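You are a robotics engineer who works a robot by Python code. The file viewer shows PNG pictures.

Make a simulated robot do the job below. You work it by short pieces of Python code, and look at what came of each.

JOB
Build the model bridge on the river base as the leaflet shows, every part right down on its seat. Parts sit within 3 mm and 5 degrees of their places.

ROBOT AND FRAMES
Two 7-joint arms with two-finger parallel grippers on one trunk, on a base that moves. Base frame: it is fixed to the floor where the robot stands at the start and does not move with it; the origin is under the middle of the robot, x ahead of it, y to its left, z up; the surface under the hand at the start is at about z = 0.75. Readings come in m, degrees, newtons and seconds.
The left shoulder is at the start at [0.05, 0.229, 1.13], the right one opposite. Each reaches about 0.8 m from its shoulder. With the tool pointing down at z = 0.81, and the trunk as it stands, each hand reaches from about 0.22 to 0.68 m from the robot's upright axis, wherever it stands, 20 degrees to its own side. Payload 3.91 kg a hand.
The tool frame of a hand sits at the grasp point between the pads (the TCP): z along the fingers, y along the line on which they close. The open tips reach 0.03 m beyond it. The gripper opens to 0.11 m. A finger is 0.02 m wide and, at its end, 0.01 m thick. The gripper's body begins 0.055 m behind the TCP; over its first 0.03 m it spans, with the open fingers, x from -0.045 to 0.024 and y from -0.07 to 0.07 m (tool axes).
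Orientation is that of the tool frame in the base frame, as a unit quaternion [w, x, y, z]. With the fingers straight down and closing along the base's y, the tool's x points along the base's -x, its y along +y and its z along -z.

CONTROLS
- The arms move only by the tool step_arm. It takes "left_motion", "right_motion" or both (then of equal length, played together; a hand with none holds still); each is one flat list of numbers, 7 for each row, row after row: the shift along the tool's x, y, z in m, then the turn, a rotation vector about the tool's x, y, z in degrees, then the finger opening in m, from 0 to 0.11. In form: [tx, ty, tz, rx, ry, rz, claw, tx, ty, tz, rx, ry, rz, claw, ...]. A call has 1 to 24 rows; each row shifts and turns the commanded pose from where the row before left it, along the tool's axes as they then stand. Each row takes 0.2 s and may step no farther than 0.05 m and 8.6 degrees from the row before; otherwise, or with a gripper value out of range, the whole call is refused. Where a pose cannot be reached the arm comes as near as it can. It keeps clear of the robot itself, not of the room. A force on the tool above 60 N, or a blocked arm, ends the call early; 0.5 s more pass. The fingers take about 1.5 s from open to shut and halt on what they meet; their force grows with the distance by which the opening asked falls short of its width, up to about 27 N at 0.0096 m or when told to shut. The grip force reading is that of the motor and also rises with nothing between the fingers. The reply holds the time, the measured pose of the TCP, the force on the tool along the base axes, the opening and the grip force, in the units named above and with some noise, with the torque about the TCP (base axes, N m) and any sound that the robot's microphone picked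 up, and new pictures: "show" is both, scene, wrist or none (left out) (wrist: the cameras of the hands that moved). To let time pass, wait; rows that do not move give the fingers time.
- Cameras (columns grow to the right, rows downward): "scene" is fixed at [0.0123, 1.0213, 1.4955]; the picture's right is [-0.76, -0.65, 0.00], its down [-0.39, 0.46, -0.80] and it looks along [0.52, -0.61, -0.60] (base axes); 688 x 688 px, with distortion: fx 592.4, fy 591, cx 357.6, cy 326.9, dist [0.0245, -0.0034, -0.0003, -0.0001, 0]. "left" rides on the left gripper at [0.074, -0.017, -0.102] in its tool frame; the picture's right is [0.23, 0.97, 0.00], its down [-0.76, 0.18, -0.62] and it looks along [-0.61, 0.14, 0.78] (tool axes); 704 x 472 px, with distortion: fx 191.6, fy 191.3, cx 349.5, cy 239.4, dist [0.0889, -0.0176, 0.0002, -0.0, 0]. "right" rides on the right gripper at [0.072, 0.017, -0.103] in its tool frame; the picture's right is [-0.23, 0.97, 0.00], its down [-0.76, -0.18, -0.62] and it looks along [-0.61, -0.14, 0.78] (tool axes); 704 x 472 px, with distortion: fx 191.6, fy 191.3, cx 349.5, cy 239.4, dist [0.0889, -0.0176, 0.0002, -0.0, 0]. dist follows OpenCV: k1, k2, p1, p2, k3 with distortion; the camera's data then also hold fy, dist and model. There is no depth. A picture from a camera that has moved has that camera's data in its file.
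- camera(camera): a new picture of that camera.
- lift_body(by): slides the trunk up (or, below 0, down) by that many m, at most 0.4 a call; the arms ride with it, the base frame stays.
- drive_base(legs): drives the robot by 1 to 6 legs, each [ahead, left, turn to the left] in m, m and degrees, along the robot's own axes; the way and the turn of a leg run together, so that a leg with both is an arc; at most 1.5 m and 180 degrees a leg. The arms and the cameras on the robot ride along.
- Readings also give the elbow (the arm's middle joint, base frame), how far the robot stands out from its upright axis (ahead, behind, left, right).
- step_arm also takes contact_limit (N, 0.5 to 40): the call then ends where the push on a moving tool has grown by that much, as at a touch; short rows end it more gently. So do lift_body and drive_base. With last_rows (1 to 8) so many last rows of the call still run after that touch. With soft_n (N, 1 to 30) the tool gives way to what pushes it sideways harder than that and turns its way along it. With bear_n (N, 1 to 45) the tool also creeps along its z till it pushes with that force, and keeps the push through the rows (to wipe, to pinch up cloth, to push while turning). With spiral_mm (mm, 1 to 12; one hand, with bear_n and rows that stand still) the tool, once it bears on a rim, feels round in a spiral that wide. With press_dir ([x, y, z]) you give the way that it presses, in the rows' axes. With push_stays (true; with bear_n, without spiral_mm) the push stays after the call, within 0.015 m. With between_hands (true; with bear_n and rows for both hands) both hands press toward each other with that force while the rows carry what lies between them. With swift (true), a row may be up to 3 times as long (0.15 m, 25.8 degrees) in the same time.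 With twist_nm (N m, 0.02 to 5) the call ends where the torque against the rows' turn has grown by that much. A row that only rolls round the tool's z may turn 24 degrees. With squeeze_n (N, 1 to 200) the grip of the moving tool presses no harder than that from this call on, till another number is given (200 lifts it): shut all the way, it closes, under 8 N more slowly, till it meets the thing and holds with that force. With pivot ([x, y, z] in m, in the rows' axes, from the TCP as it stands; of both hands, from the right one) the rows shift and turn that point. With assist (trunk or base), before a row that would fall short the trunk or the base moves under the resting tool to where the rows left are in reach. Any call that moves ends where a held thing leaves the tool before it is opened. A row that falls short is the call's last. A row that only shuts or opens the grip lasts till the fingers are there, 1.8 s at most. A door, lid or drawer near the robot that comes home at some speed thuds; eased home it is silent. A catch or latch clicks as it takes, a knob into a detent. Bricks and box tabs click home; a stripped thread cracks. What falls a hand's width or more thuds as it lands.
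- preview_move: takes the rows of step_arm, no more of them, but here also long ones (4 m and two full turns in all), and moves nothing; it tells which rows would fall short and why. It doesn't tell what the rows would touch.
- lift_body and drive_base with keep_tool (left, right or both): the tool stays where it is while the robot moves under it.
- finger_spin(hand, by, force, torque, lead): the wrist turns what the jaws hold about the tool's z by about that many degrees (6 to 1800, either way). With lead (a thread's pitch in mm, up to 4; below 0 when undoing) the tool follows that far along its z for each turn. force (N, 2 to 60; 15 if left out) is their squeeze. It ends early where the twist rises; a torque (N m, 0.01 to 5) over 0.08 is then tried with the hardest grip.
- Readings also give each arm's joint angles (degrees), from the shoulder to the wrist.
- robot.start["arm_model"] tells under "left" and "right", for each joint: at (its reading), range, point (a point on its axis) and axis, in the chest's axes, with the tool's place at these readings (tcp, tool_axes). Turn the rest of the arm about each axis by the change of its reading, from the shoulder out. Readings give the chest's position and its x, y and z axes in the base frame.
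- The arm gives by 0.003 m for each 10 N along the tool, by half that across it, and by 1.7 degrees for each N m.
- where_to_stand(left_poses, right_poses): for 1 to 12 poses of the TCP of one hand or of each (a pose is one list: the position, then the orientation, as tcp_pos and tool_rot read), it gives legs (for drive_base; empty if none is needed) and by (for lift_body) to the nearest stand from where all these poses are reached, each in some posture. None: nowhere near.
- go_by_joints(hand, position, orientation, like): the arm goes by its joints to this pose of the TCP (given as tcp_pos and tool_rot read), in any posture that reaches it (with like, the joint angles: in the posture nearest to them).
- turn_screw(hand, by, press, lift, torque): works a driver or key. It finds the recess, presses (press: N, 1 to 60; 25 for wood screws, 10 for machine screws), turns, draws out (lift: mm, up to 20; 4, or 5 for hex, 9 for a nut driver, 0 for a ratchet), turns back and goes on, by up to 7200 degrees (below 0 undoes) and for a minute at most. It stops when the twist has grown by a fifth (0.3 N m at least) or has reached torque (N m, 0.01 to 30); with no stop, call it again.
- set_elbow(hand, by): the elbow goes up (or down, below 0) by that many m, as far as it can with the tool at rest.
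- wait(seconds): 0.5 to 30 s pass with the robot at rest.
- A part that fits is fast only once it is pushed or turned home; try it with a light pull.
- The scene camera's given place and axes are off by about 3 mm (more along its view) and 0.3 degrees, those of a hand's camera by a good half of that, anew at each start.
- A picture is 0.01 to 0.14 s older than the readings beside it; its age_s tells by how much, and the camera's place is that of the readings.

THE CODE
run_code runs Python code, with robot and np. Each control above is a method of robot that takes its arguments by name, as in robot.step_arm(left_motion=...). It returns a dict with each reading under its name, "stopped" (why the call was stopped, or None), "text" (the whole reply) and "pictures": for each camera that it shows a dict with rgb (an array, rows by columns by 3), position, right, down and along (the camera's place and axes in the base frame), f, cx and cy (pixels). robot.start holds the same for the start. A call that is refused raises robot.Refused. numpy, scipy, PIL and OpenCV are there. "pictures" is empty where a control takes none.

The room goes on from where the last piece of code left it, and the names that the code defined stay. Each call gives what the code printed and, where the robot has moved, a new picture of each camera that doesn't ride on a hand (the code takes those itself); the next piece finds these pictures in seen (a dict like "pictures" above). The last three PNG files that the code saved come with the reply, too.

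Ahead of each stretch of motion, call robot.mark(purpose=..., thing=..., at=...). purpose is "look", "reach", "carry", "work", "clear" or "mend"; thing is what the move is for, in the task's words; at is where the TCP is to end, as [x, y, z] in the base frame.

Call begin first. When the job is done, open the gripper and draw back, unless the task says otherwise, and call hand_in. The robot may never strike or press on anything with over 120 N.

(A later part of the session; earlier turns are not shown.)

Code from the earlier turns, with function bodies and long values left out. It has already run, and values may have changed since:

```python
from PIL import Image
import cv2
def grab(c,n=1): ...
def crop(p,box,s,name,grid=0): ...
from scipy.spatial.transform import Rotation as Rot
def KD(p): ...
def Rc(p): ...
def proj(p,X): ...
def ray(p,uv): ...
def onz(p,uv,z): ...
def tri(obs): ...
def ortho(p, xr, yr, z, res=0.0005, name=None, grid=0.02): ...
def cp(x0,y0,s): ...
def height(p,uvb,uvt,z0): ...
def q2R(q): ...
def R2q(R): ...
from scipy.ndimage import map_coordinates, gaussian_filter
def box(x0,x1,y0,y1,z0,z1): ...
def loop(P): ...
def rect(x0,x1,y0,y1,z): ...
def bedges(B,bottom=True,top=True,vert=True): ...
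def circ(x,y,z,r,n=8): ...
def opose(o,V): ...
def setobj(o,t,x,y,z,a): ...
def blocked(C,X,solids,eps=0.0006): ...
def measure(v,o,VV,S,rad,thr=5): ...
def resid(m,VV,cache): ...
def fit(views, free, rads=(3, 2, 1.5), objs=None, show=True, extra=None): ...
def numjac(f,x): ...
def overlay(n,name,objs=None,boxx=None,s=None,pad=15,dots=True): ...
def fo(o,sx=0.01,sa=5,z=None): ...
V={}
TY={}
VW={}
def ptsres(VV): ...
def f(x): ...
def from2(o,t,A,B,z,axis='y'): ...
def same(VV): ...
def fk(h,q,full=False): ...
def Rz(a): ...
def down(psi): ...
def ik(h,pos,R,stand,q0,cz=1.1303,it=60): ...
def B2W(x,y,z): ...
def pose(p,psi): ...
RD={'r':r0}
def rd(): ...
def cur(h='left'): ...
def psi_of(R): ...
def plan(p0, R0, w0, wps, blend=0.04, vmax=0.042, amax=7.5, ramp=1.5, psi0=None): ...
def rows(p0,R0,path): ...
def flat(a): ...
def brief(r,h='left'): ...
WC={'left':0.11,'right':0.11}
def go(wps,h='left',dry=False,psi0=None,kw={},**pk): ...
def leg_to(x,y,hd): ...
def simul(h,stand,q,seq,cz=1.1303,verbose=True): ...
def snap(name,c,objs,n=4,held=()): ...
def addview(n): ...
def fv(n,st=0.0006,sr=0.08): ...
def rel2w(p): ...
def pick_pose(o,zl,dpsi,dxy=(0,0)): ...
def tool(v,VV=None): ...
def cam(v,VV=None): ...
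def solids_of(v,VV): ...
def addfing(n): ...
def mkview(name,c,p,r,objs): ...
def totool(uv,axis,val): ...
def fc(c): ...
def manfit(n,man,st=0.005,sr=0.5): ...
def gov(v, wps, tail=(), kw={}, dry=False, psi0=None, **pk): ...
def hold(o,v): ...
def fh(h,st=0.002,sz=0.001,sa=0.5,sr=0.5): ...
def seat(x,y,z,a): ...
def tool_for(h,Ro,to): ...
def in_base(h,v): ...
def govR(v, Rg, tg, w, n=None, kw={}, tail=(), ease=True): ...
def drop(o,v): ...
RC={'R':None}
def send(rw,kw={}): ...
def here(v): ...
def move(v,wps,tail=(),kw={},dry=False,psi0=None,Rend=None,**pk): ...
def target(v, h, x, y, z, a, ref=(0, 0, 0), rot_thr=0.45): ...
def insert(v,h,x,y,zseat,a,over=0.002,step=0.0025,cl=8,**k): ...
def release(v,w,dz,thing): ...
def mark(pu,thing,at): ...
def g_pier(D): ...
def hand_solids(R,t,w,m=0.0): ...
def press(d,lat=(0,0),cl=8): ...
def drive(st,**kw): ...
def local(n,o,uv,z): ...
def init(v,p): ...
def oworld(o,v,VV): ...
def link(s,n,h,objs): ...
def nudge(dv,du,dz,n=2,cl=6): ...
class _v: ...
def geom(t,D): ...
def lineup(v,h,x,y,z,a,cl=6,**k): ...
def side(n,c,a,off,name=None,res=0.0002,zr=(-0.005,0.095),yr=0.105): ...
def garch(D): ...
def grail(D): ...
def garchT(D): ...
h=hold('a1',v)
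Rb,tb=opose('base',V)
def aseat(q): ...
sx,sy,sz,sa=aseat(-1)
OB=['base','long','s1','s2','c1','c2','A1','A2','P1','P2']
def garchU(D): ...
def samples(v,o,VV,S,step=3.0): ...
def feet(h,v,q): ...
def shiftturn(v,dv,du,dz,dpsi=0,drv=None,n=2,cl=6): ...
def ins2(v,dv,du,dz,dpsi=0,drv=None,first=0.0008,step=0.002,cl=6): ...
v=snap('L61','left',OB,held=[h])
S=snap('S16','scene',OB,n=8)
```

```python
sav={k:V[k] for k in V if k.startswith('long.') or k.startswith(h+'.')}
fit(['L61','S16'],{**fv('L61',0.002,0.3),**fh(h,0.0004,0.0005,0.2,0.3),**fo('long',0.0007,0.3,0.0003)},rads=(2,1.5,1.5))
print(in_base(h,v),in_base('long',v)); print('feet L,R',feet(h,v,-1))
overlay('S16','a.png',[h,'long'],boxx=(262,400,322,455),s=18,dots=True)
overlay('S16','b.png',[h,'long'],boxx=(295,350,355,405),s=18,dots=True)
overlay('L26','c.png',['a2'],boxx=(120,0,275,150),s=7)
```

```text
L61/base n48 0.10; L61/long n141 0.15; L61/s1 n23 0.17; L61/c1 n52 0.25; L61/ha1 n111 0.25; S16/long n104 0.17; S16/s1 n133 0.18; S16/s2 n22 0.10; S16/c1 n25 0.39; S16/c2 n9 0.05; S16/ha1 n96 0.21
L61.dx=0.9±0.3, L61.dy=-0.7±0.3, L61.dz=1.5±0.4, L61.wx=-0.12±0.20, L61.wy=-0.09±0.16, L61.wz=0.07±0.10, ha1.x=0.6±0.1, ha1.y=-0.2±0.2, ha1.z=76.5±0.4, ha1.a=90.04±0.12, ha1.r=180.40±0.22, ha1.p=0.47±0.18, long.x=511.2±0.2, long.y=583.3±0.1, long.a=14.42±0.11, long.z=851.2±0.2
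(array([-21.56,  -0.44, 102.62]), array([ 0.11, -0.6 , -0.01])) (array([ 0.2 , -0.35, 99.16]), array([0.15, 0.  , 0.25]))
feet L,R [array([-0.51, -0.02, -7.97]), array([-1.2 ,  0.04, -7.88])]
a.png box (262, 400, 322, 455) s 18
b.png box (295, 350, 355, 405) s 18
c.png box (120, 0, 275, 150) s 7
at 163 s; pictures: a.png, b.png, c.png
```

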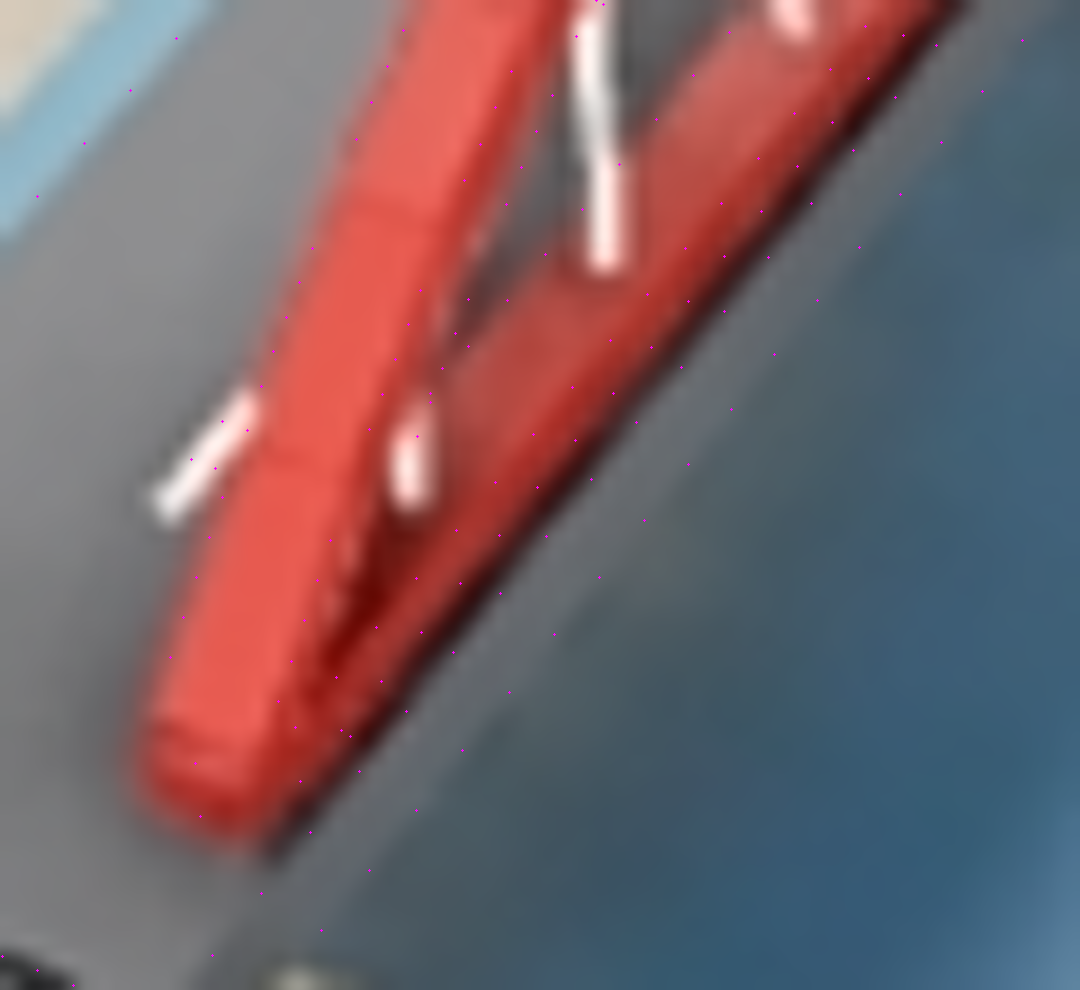

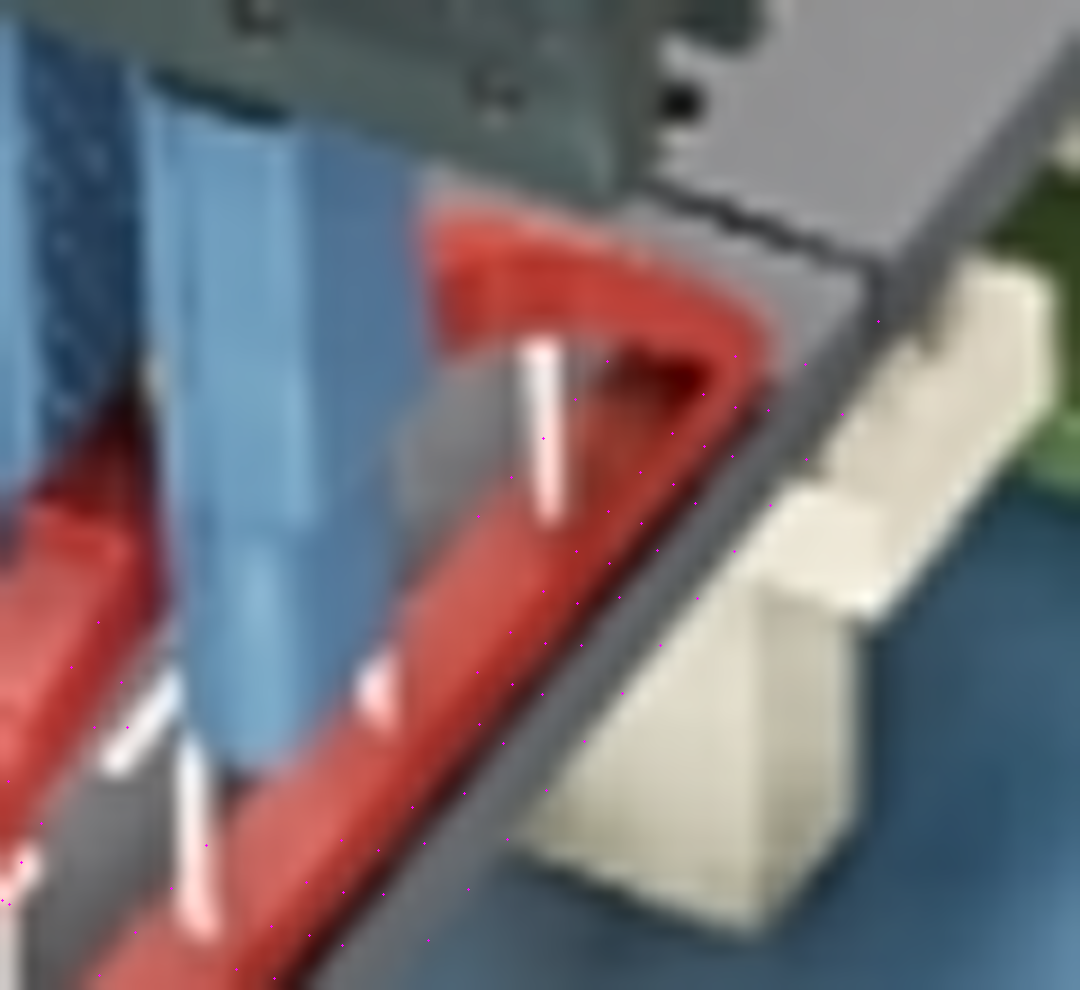

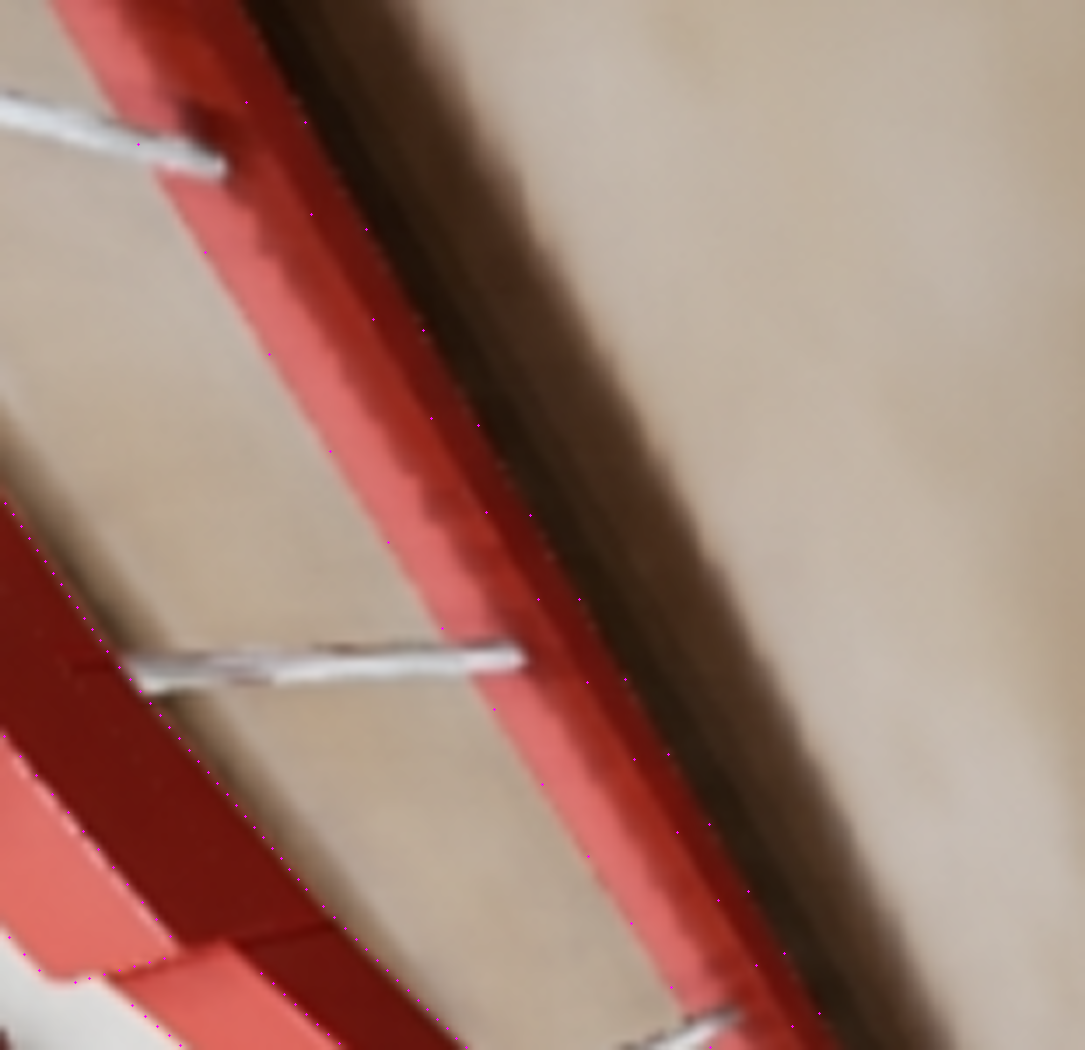

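```python
for k in sav:
    if k.startswith('long.'): V[k]=sav[k]
p0=here(v)
r,d=nudge(0.0008,0,-0.0026,n=2,cl=10)
v=snap('L62','left',OB,held=[h]); init(v,p0+d*[1,1,0.6])
S=snap('S17','scene',OB,n=8); link(S,'L62',h,['long','s1','s2','c1','c2']); S['mask']=VW['S16']['mask']
print(v['tt'],p0)
fit(['L62'],{**fv('L62',0.003,0.3)},rads=(4,3,2,1.5),objs=OB)
print(in_base(h,v)); print('feet L,R',feet(h,v,-1))
fit(['L62','S17'],{**fv('L62',0.002,0.3),**fh(h,0.0004,0.0005,0.2,0.3)},rads=(2,1.5,1.5))
print(in_base(h,v)); print('feet L,R',feet(h,v,-1))
overlay('S17','a.png',[h,'long'],boxx=(262,400,322,455),s=18,dots=False)
```

```text
t=163.6 stopped=None tcp=[0.4897, 0.5792, 0.9305] psi=104.13 zaxis=[ 0.0003 -0.0028] F=[-1.0, -0.2, 7.0] mean=[-0.42, -0.69, 6.55] M=[0.05, 0.08, 0.04] w=0.0094 gf=27.2 q=[83.0, 134.8, -94.2, 77.1, 97.0, -82.3, -112.3] elbow=[0.2626, 0.3899, 1.1572] base=[0.23, -0.1005, -22.2] chest=[0.2303, -0.1002, 1.1328]
   >> left joints allow a turn about the tool's z of: [60.0, -290.0]
   cmd psi 104.04 [0. 0.]
[0.4897 0.5786 0.9295] [0.4902 0.5777 0.9311]
L62/base n47 0.14; L62/long n140 0.14; L62/s1 n23 0.17; L62/c1 n52 0.30
L62.dx=0.8±0.3, L62.dy=-0.9±0.3, L62.dz=1.6±0.4, L62.wx=-0.10±0.20, L62.wy=-0.12±0.15, L62.wz=0.09±0.09
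(array([-21.36,  -0.49, 102.56]), array([ 0.13, -0.53,  0.04]))
feet L,R [array([-0.27, -0.01, -8.09]), array([-0.96,  0.04, -8.03])]
L62/base n48 0.11; L62/long n140 0.14; L62/s1 n23 0.17; L62/c1 n52 0.27; L62/ha1 n110 0.21; S17/long n103 0.18; S17/s1 n132 0.17; S17/s2 n22 0.10; S17/c1 n25 0.30; S17/c2 n10 0.10; S17/ha1 n88 0.22
L62.dx=0.9±0.3, L62.dy=-0.9±0.3, L62.dz=1.5±0.4, L62.wx=-0.09±0.18, L62.wy=-0.09±0.15, L62.wz=0.07±0.08, ha1.x=0.5±0.1, ha1.y=-0.3±0.2, ha1.z=76.6±0.4, ha1.a=90.00±0.12, ha1.r=180.43±0.22, ha1.p=0.40±0.17
(array([-21.45,  -0.48, 102.39]), array([ 0.16, -0.43,  0.05]))
feet L,R [array([-0.39, -0.  , -8.21]), array([-1.04,  0.06, -8.25])]
a.png box (262, 400, 322, 455) s 18
at 164 s; pictures: scene, a.png
```

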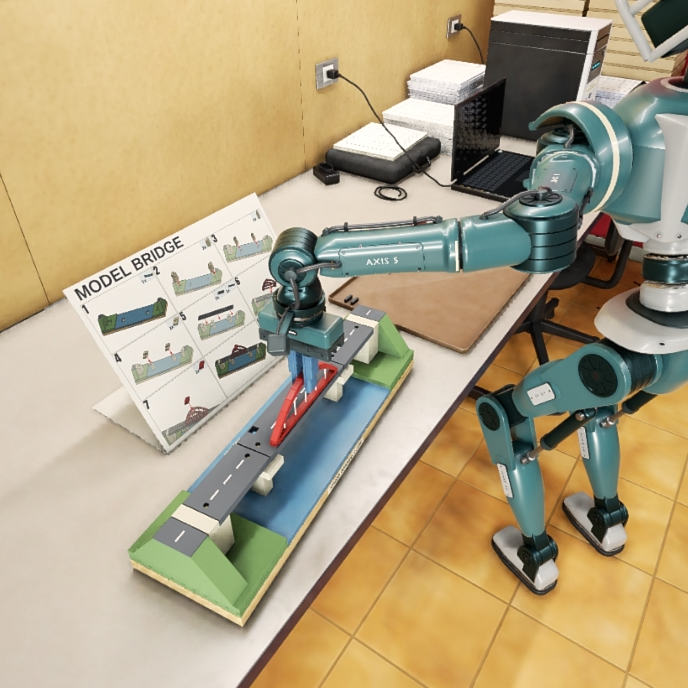

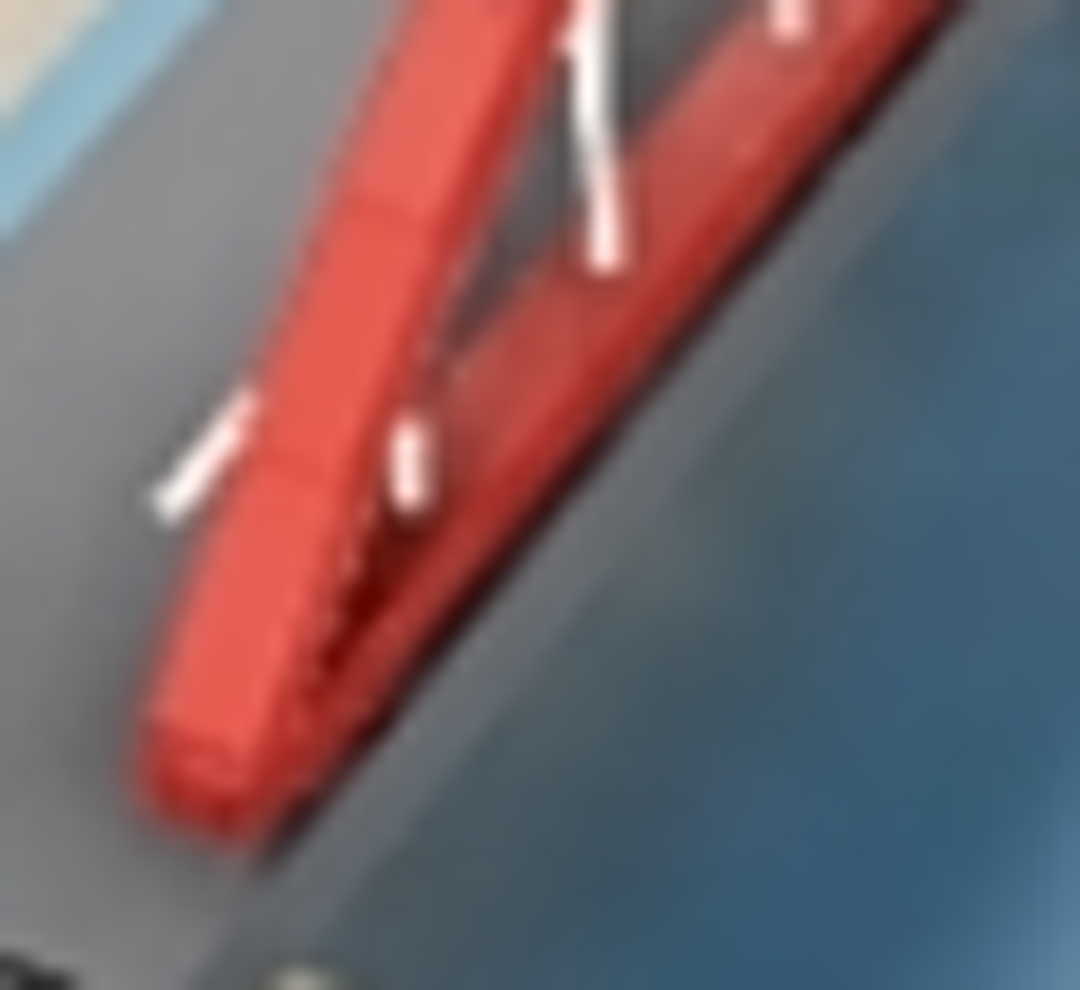

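```python
ims=[]
for n,o in (('L37','a1'),('L14','a1'),('L51','a2')):
    R,t=opose(o,V); im=side(n,t,V[o+'.a'],-0.005,res=0.00015,zr=(-0.008,0.035),yr=0.1); ims.append(im)
Image.fromarray(np.concatenate(ims,0)).save('a.png')
overlay('L51','b.png',['a2'],dots=False); overlay('L37','c.png',['a1'],dots=False)
```

```text
b.png box (430, 183, 704, 304) s 4
c.png box (448, 131, 614, 306) s 5
at 164 s; pictures: a.png, b.png, c.png
```

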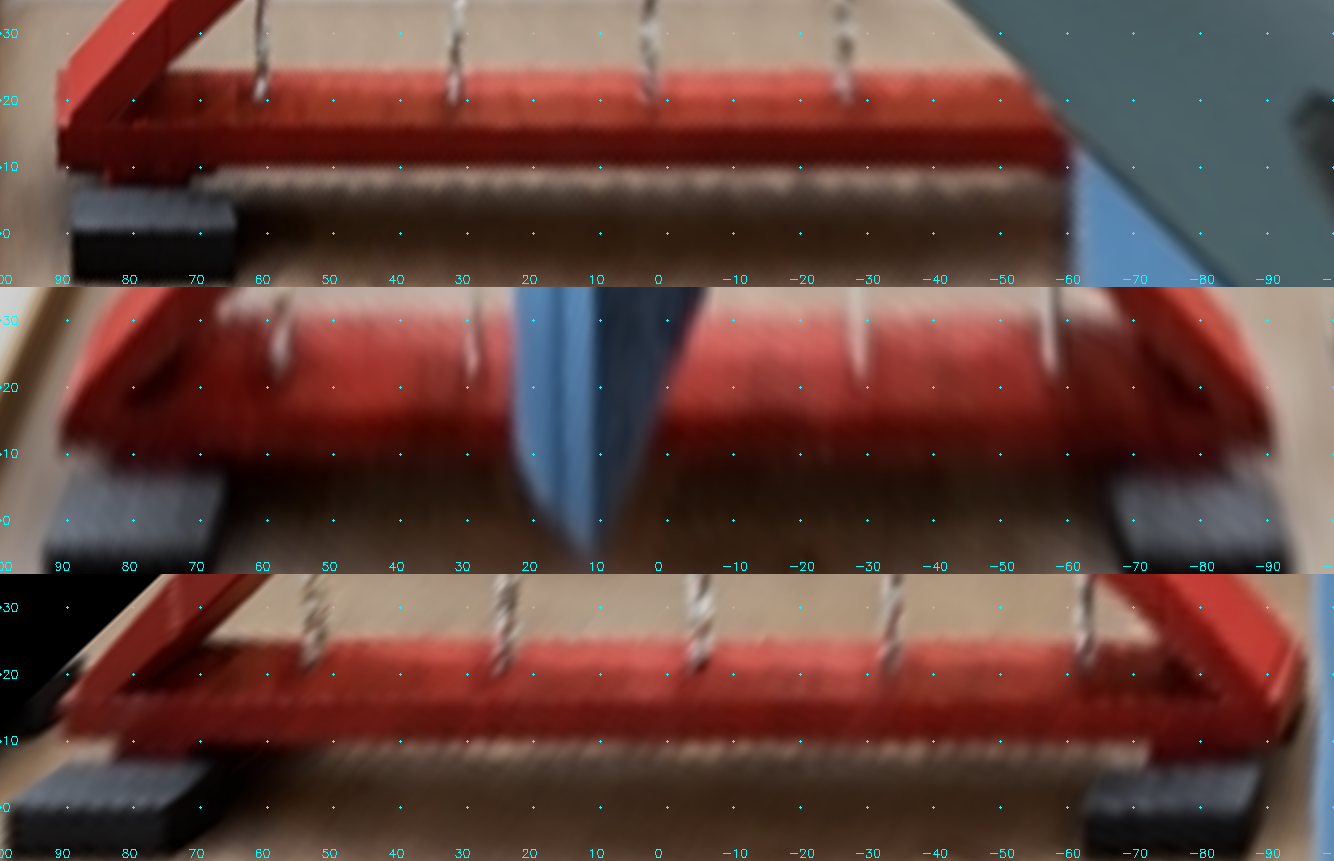

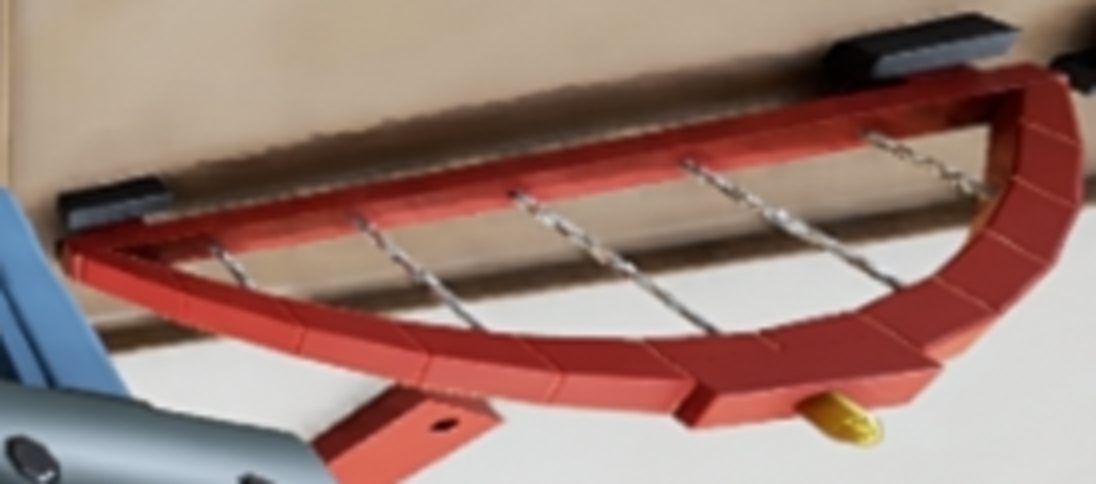

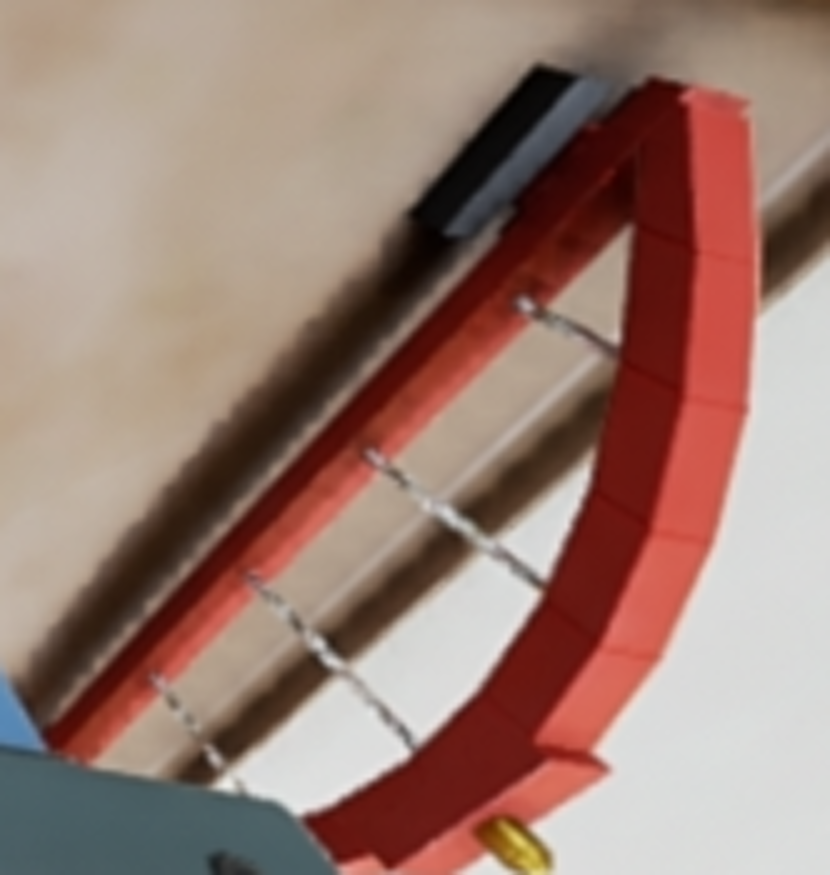

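```python
sav2=dict(V)
fr={h+'.x':0.002,h+'.y':0.002,h+'.z':0.004,h+'.a':0.5,h+'.r':0.5,h+'.p':0.5}
for n in ('L59','L60','L61','L62'): fr.update(fv(n,0.002,0.3))
fr.update({'scene.rx':0.05,'scene.ry':0.05})
fit(['L59','L60','L61','L62','S14','S15','S16','S17'],fr,rads=(2,1.5,1.5))
print(in_base(h,v)); print('feet L,R',feet(h,v,-1))
print(sav2['scene.rx'],sav2['scene.ry'])
```

```text
L59/base n50 0.15; L59/long n142 0.17; L59/s1 n30 0.15; L59/c1 n52 0.22; L59/ha1 n108 0.30; L60/base n48 0.16; L60/long n144 0.16; L60/s1 n32 0.16; L60/c1 n54 0.25; L60/ha1 n109 0.24; L61/base n48 0.11; L61/long n142 0.15; L61/s1 n23 0.14; L61/c1 n52 0.26; L61/ha1 n109 0.25; L62/base n48 0.12; L62/long n140 0.16; L62/s1 n23 0.17; L62/c1 n52 0.26; L62/ha1 n110 0.28; S14/long n116 0.18; S14/s1 n132 0.18; S14/s2 n33 0.11; S14/c1 n25 0.32; S14/c2 n9 0.10; S14/ha1 n92 0.37; S15/long n107 0.19; S15/s1 n132 0.19; S15/s2 n32 0.11; S15/c1 n25 0.32; S15/c2 n9 0.09; S15/ha1 n86 0.33; S16/long n105 0.19; S16/s1 n133 0.19; S16/s2 n22 0.10; S16/c1 n25 0.31; S16/c2 n9 0.09; S16/ha1 n94 0.21; S17/long n102 0.20; S17/s1 n132 0.17; S17/s2 n22 0.11; S17/c1 n25 0.33; S17/c2 n10 0.17; S17/ha1 n88 0.19
ha1.x=0.6±0.1, ha1.y=-0.3±0.3, ha1.z=76.4±0.5, ha1.a=90.05±0.14, ha1.r=180.39±0.25, ha1.p=0.41±0.18, L59.dx=0.4±0.3, L59.dy=-2.1±0.3, L59.dz=0.4±0.4, L59.wx=-0.08±0.18, L59.wy=-0.01±0.15, L59.wz=0.06±0.09, L60.dx=-0.5±0.3, L60.dy=-1.9±0.3, L60.dz=-0.1±0.4, L60.wx=-0.00±0.19, L60.wy=-0.11±0.15, L60.wz=-0.09±0.09, L61.dx=0.8±0.3, L61.dy=-0.7±0.3, L61.dz=1.5±0.4, L61.wx=-0.12±0.18, L61.wy=-0.12±0.15, L61.wz=0.08±0.08, L62.dx=0.9±0.3, L62.dy=-0.9±0.3, L62.dz=1.4±0.4, L62.wx=-0.06±0.18, L62.wy=-0.09±0.15, L62.wz=0.06±0.08, scene.rx=-0.01±0.00, scene.ry=-0.09±0.00
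(array([-21.45,  -0.46, 102.45]), array([ 0.15, -0.46, -0.  ]))
feet L,R [array([-0.31,  0.02, -8.16]), array([-1.11,  0.08, -8.18])]
-0.016935299337749034 -0.09331580355800628
at 164 s; pictures: none, as the robot has not moved
```

```python
V['scene.rx'],V['scene.ry']=sav2['scene.rx'],sav2['scene.ry']
drop('a1',v); p0=here(v)
r=release(v,0.034,0.055,'first arch')
v=snap('L63','left',OB+['a1']); init(v,p0+[0,0,0.053])
S=snap('S18','scene',OB+['a1'],n=8)
fit(['L63'],{**fv('L63',0.003,0.3)},rads=(5,3,2,1.5),objs=OB)
print(in_base('a1',v))
overlay('L63','a.png',['a1','long'],dots=True)
overlay('S18','b.png',['a1','long'],boxx=(255,335,350,460),s=9,dots=True)
```

```text
t=166.2 stopped=None tcp=[0.4896, 0.5794, 0.9808] psi=104.06 zaxis=[ 0.0016 -0.0012] F=[-1.1, -0.7, -0.6] mean=None M=[0.0, -0.01, -0.02] w=0.0333 gf=0.0 q=[78.4, 135.6, -85.4, 76.8, 99.0, -88.4, -112.5] elbow=[0.2608, 0.3833, 1.1771] base=[0.23, -0.1005, -22.2] chest=[0.2293, -0.0983, 1.1335]
   >> left joints allow a turn about the tool's z of: [60.0, -310.0]
   cmd psi 104.04 [0. 0.]
L63/base n45 0.31; L63/long n194 0.29; L63/s1 n50 0.25; L63/s2 n20 0.35; L63/c1 n56 0.29; L63/c2 n15 0.24
L63.dx=0.3±0.4, L63.dy=-2.1±0.5, L63.dz=1.0±0.3, L63.wx=0.11±0.19, L63.wy=-0.06±0.19, L63.wz=0.10±0.07
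(array([-21.45,  -0.46, 102.45]), array([ 0.,  0., -0.]))
a.png box (312, 0, 453, 259) s 3
b.png box (255, 335, 350, 460) s 9
at 166 s; pictures: scene, a.png, b.png
```

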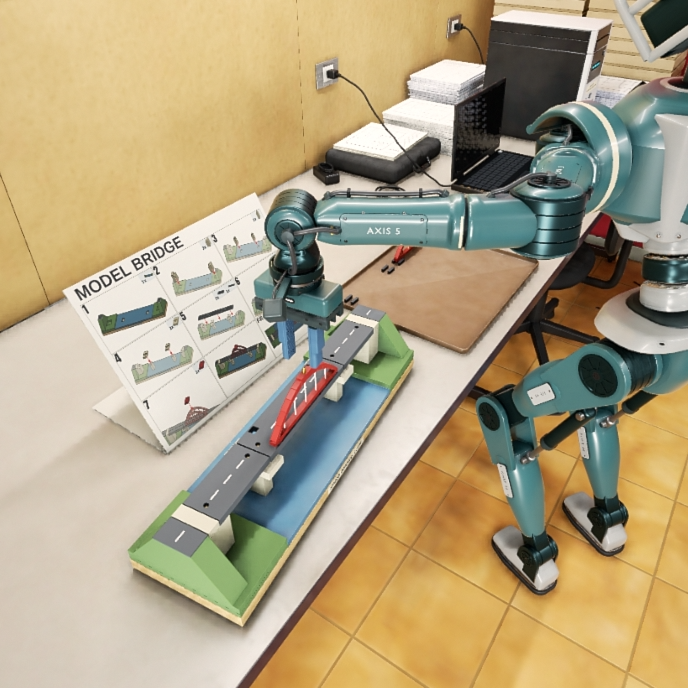

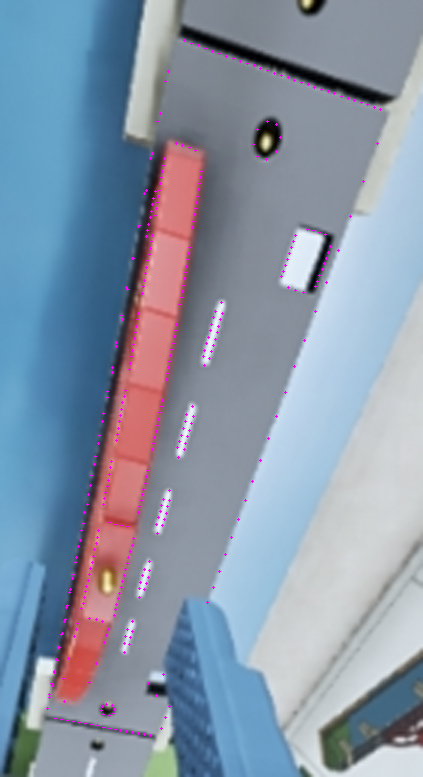

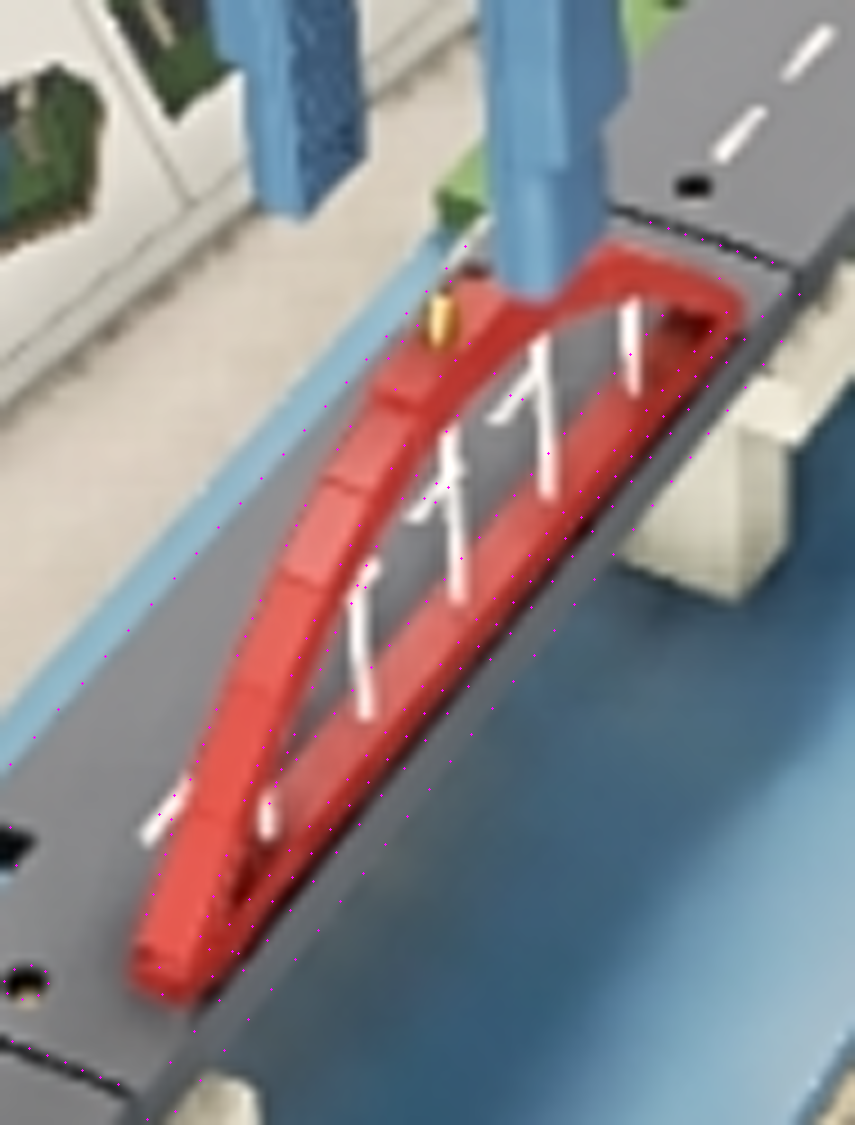

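```python
fit(['L63','S18'],{**fv('L63',0.002,0.3),**fo('a1',0.002,0.5,0.003),'a1.r':0.5,'a1.p':1.0},rads=(2,1.5,1.5))
print(in_base('a1',v)); print('feet L,R',feet('a1',v,-1))
def lines(n,name,objs,boxx,s):
    v_=VW[n]; p=cam(v_); x0,y0,x1,y1=boxx; c=cv2.resize(v_['rgb'][y0:y1,x0:x1],None,fx=s,fy=s,interpolation=cv2.INTER_CUBIC).copy()
    S_=[]
    for o in objs:
        R,t=oworld(o,v_,V); S_+=[B@R.T+t for B in geom(TY[o],V)[0]]
    for o in objs:
        R,t=oworld(o,v_,V); E=geom(TY[o],V)[1]@R.T+t
        for e in E:
            m=max(3,int(np.linalg.norm(e[1]-e[0])/0.0012)); X=e[0]+(e[1]-e[0])*np.linspace(0,1,m)[:,None]; ok=~blocked(p['position'],X,S_)
            for a,b in proj(p,X)[ok]: cv2.circle(c,(int(round((a-x0+.5)*s-.5)),int(round((b-y0+.5)*s-.5))),1,(0,255,255),-1)
    Image.fromarray(c).save(name)
lines('S18','a.png',['a1','long'],(290,350,350,405),18); lines('S18','b.png',['a1','long'],(260,400,320,455),18)
```

```text
L63/base n45 0.22; L63/long n195 0.30; L63/s1 n50 0.25; L63/s2 n20 0.37; L63/c1 n56 0.24; L63/c2 n15 0.24; L63/a1 n92 0.31; S18/base n369 0.16; S18/long n122 0.18; S18/s1 n132 0.19; S18/s2 n53 0.16; S18/c1 n25 0.34; S18/c2 n10 0.08; S18/A1 n28 0.16; S18/A2 n45 0.27; S18/P1 n9 0.05; S18/P2 n9 0.40; S18/a1 n112 0.18
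L63.dx=0.4±0.4, L63.dy=-1.8±0.5, L63.dz=1.0±0.3, L63.wx=-0.01±0.18, L63.wy=-0.00±0.17, L63.wz=0.09±0.07, a1.x=489.9±0.4, a1.y=578.1±0.3, a1.a=14.10±0.20, a1.z=854.7±0.7, a1.r=0.09±0.35, a1.p=0.14±0.35
(array([-21.73,  -0.18, 102.72]), array([ 0.09,  0.14, -0.06]))
feet L,R [array([-0.5 ,  0.3 , -7.98]), array([-1.47,  0.36, -7.82])]
at 166 s; pictures: a.png, b.png
```

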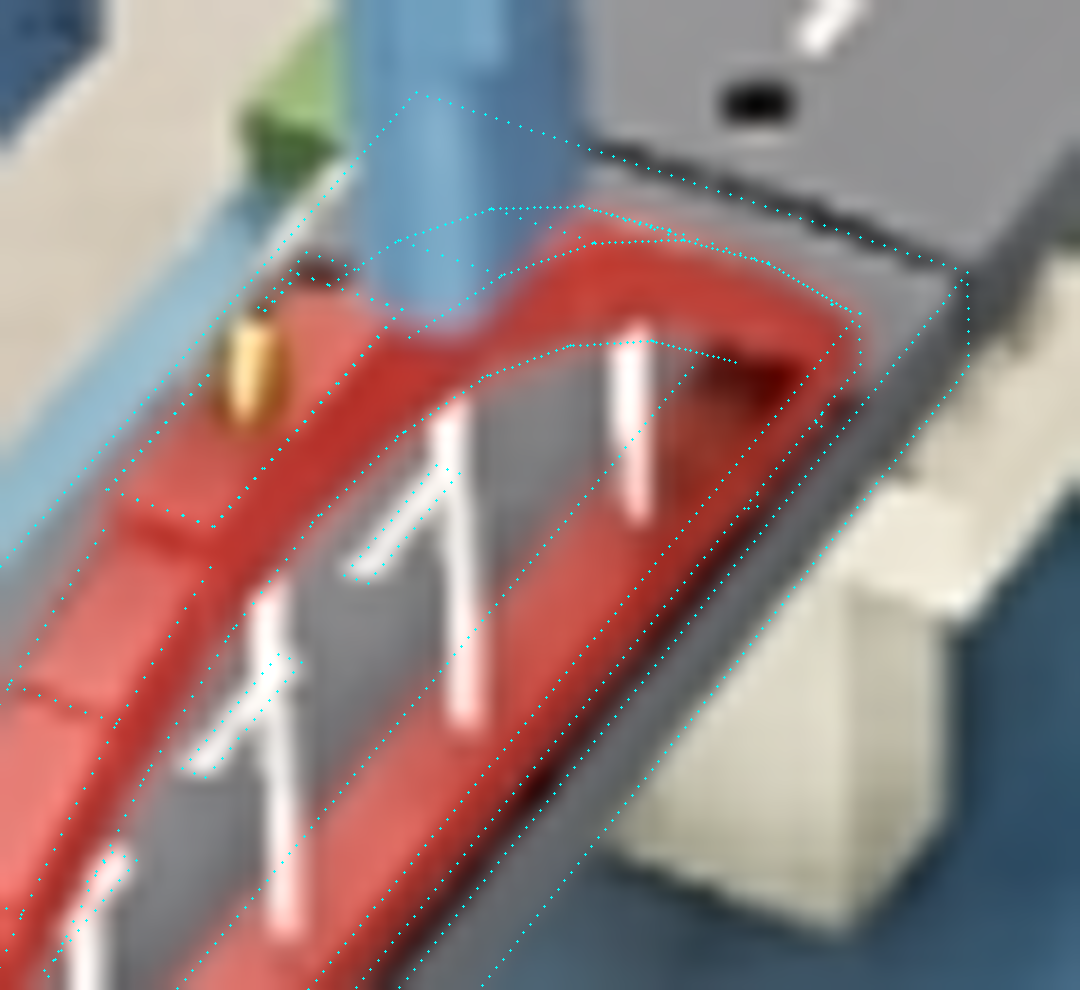

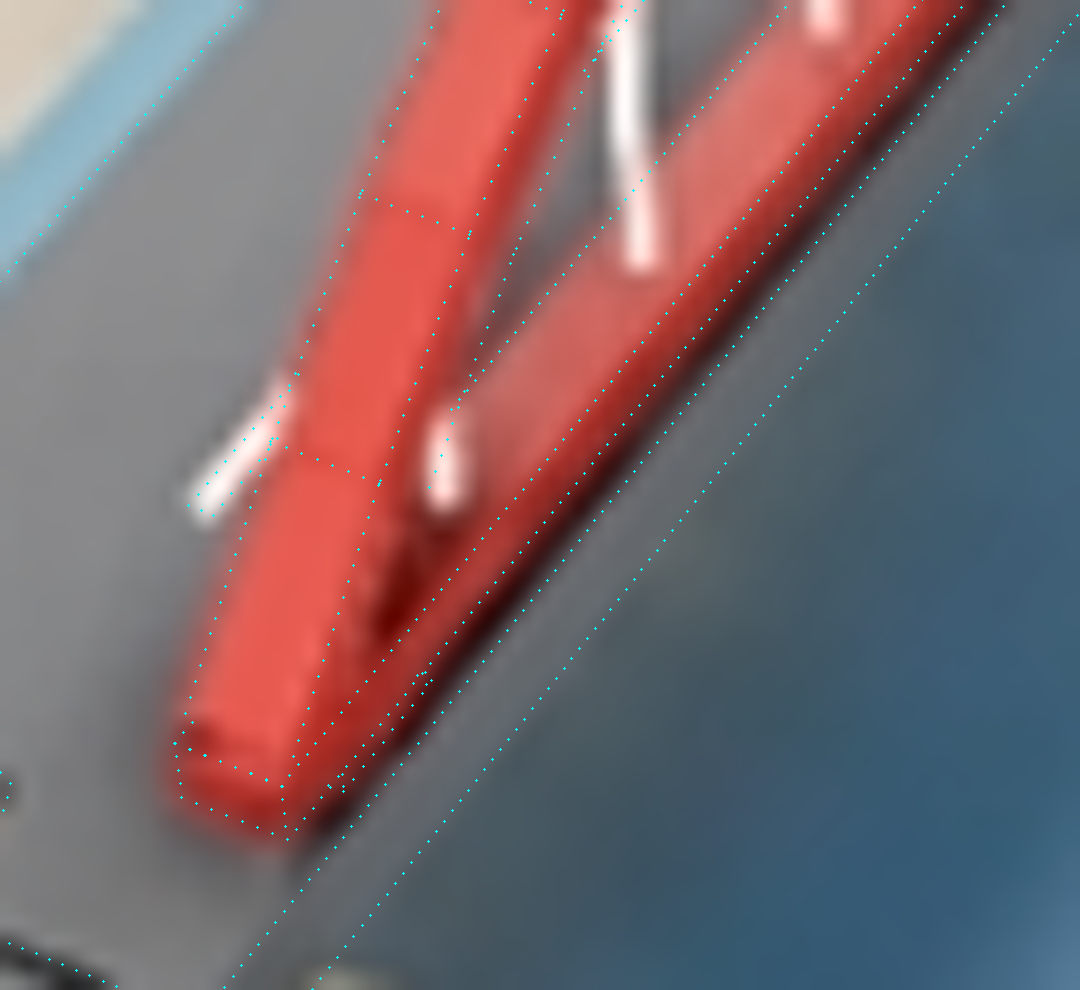

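```python
def hang_res(n,o,VV=None,verbose=False):
    VV=VV or V; v_=VW[n]; p=cam(v_,VV); R,t=oworld(o,v_,VV); g=v_['rgb'][...,1].astype(float)+v_['rgb'][...,2].astype(float); out=[]
    for y,zs in ((0.0575,[0.020,0.023,0.026]),(0.02875,[0.020,0.024,0.028,0.032]),(0,[0.020,0.024,0.028,0.032,0.036]),(-0.02875,[0.02,0.025,0.03,0.035,0.04,0.045]),(-0.0575,[0.02,0.024,0.028,0.032])):
        ds=[]
        for z in zs:
            uv=proj(p,(R@np.array([0,y,z])+t)[None])[0]; xs=np.arange(-3,3.01,0.1); pr=map_coordinates(g,[np.full_like(xs,uv[1]),uv[0]+xs],order=3)
            w=np.clip(pr-(pr.max()-0.45*(pr.max()-max(pr[0],pr[-1]))),0,None); ds.append((w*xs).sum()/w.sum())
        out.append(np.mean(ds))
        if verbose: print(y,np.round(ds,2))
    return np.array(out)
print(hang_res('S18','a1',verbose=True))
p=cam(S); c0=B2W(-0.021,0,0.12)
J=np.array([proj(p,(c0+Rb[:,k]*0.001)[None])[0]-proj(p,c0[None])[0] for k in range(3)]); print('px per mm v,u,z\n',J)
# bottom ends of hangers
g=S['rgb'][...,1].astype(float)+S['rgb'][...,2]; R,t=opose('a1',V)
for y in (0.0575,0.02875,0,-0.02875,-0.0575):
    zs=np.arange(0.008,0.028,0.0005); uv=proj(p,np.array([R@[0,y,z]+t for z in zs])); 
    pr=np.max([map_coordinates(g,[uv[:,1],uv[:,0]+dx],order=3) for dx in np.arange(-1,1.01,.25)],0); hf=(pr[:4].mean()+pr[-12:].max())/2; i=np.argmax(pr>hf); print(y,round(1000*np.interp(hf,pr[i-1:i+1],zs[i-1:i+1]),2))
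```

```text
0.0575 [-0.89 -0.27  2.47]
0.02875 [-0.5  -0.63 -0.88 -0.83]
0 [-0.38 -0.23 -0.17 -0.06 -0.16]
-0.02875 [ 0.09  0.22  0.27  0.25 -1.56 -0.14]
-0.0575 [0.54 0.54 0.33 0.42]
[ 0.4386 -0.7122 -0.2006 -0.1445  0.4599]
px per mm v,u,z
 [[-0.5736 -0.209 ]
 [-0.3397  0.4141]
 [-0.0315 -0.4819]]
0.0575 12.38
0.02875 13.62
0 15.91
-0.02875 15.77
-0.0575 17.06
at 166 s; pictures: none, as the robot has not moved
```

```python
pg,ps=pick_pose('a2',0.077,90); print(pg,ps,here(v))
ph=pg+[0,0,0.052]; p0=here(v)
m1=B2W(0.03,-0.14,0); m1[2]=0.985
wps=[(m1,102.5,0.034),(np.array([pg[0]-0.012,pg[1]+0.035,0.92]),97.2,0.034),(ph,97.2,0.034)]
pa=move(v,wps,dry=True,blend=0.05)
for p,R,w in pa: print(np.round(p,3),np.round(Rb.T@(p-tb),3),round(psi_of(R),1),round(w,3))
```

```text
[ 0.7616 -0.0747  0.8333] 97.35406520937173 [0.4912 0.578  0.9827]
19 rows; every row is in reach
[0.499 0.567 0.983] [-0.016 -0.013  0.231] 103.9 0.034
[0.522 0.533 0.984] [-0.002 -0.052  0.232] 103.5 0.034
[0.545 0.499 0.984] [ 0.012 -0.091  0.232] 103.0 0.034
[0.566 0.464 0.984] [ 0.024 -0.13   0.232] 102.6 0.034
[0.584 0.427 0.981] [ 0.032 -0.17   0.229] 102.2 0.034
[0.598 0.388 0.976] [ 0.037 -0.21   0.224] 101.8 0.034
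[0.612 0.35  0.971] [ 0.04  -0.251  0.219] 101.4 0.034
[0.625 0.312 0.966] [ 0.044 -0.292  0.214] 101.0 0.034
[0.639 0.273 0.961] [ 0.048 -0.332  0.209] 100.6 0.034
[0.652 0.235 0.956] [ 0.052 -0.373  0.204] 100.1 0.034
[0.666 0.196 0.951] [ 0.056 -0.413  0.199] 99.7 0.034
[0.68  0.158 0.946] [ 0.059 -0.454  0.194] 99.3 0.034
[0.693 0.12  0.941] [ 0.063 -0.494  0.189] 98.9 0.034
[0.707 0.081 0.936] [ 0.067 -0.535  0.184] 98.5 0.034
[0.72  0.043 0.931] [ 0.071 -0.575  0.179] 98.1 0.034
[0.734 0.005 0.926] [ 0.074 -0.616  0.174] 97.7 0.034
[ 0.747 -0.033  0.917] [ 0.078 -0.656  0.165] 97.3 0.034
[ 0.758 -0.065  0.895] [ 0.081 -0.69   0.143] 97.2 0.034
[ 0.762 -0.075  0.885] [ 0.082 -0.7    0.133] 97.2 0.034
at 166 s; pictures: scene
```

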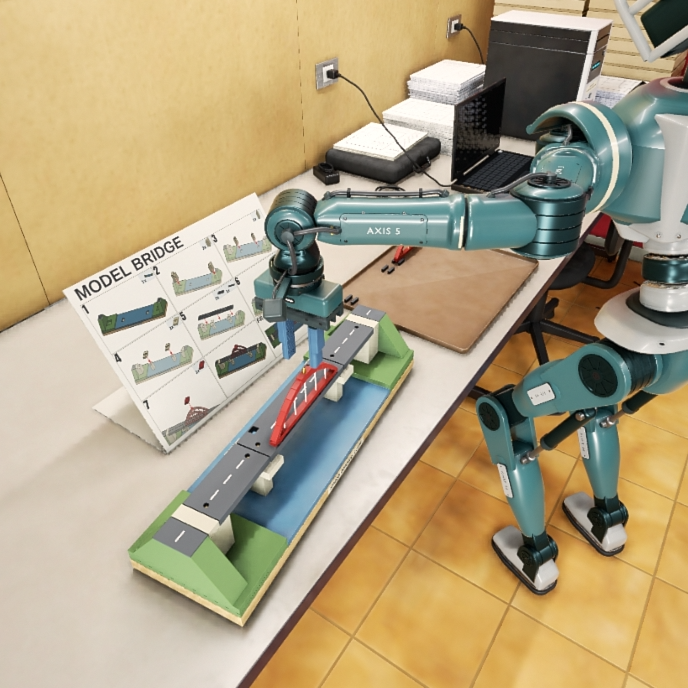

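```python
mark('reach','second arch',pg)
r=move(v,wps,blend=0.05)
v=snap('L64','left',['a2','br']); v['occ']+=['ra2']; init(v,ph)
print(v['tt'])
v['objs']=['a2']
fit(['L64'],{**fv('L64',0.003,0.3)},rads=(6,4,2,1.5))
print(here(v),psi_of(tool(v)[0]))
lines('L64','a.png',['a2'],(310,30,400,245),5)
Image.fromarray(cv2.resize(v['rgb'],None,fx=2,fy=2,interpolation=cv2.INTER_CUBIC)).save('b.png')
```

```text
t=170.4 stopped=None tcp=[0.7605, -0.0737, 0.8866] psi=97.29 zaxis=[0.0028 0.0002] F=[-0.5, -0.5, -0.3] mean=None M=[-0.04, 0.05, 0.01] w=0.0333 gf=0.0 q=[71.6, 45.3, -75.2, 96.6, 77.3, -92.9, -11.4] elbow=[0.6472, 0.204, 1.0641] base=[0.23, -0.1005, -22.2] chest=[0.2288, -0.0991, 1.1336]
   >> left joints allow a turn about the tool's z of: [160.0, -190.0]
   cmd psi 97.20 [0. 0.]
[ 0.7609 -0.0745  0.8871]
L64/a2 n93 0.34
L64.dx=-0.3±0.4, L64.dy=0.1±0.6, L64.dz=-0.4±1.0, L64.wx=0.00±0.26, L64.wy=0.21±0.26, L64.wz=0.34±0.18
[ 0.7606 -0.0743  0.8867] 97.68898107864327
at 170 s; pictures: scene, a.png, b.png
```

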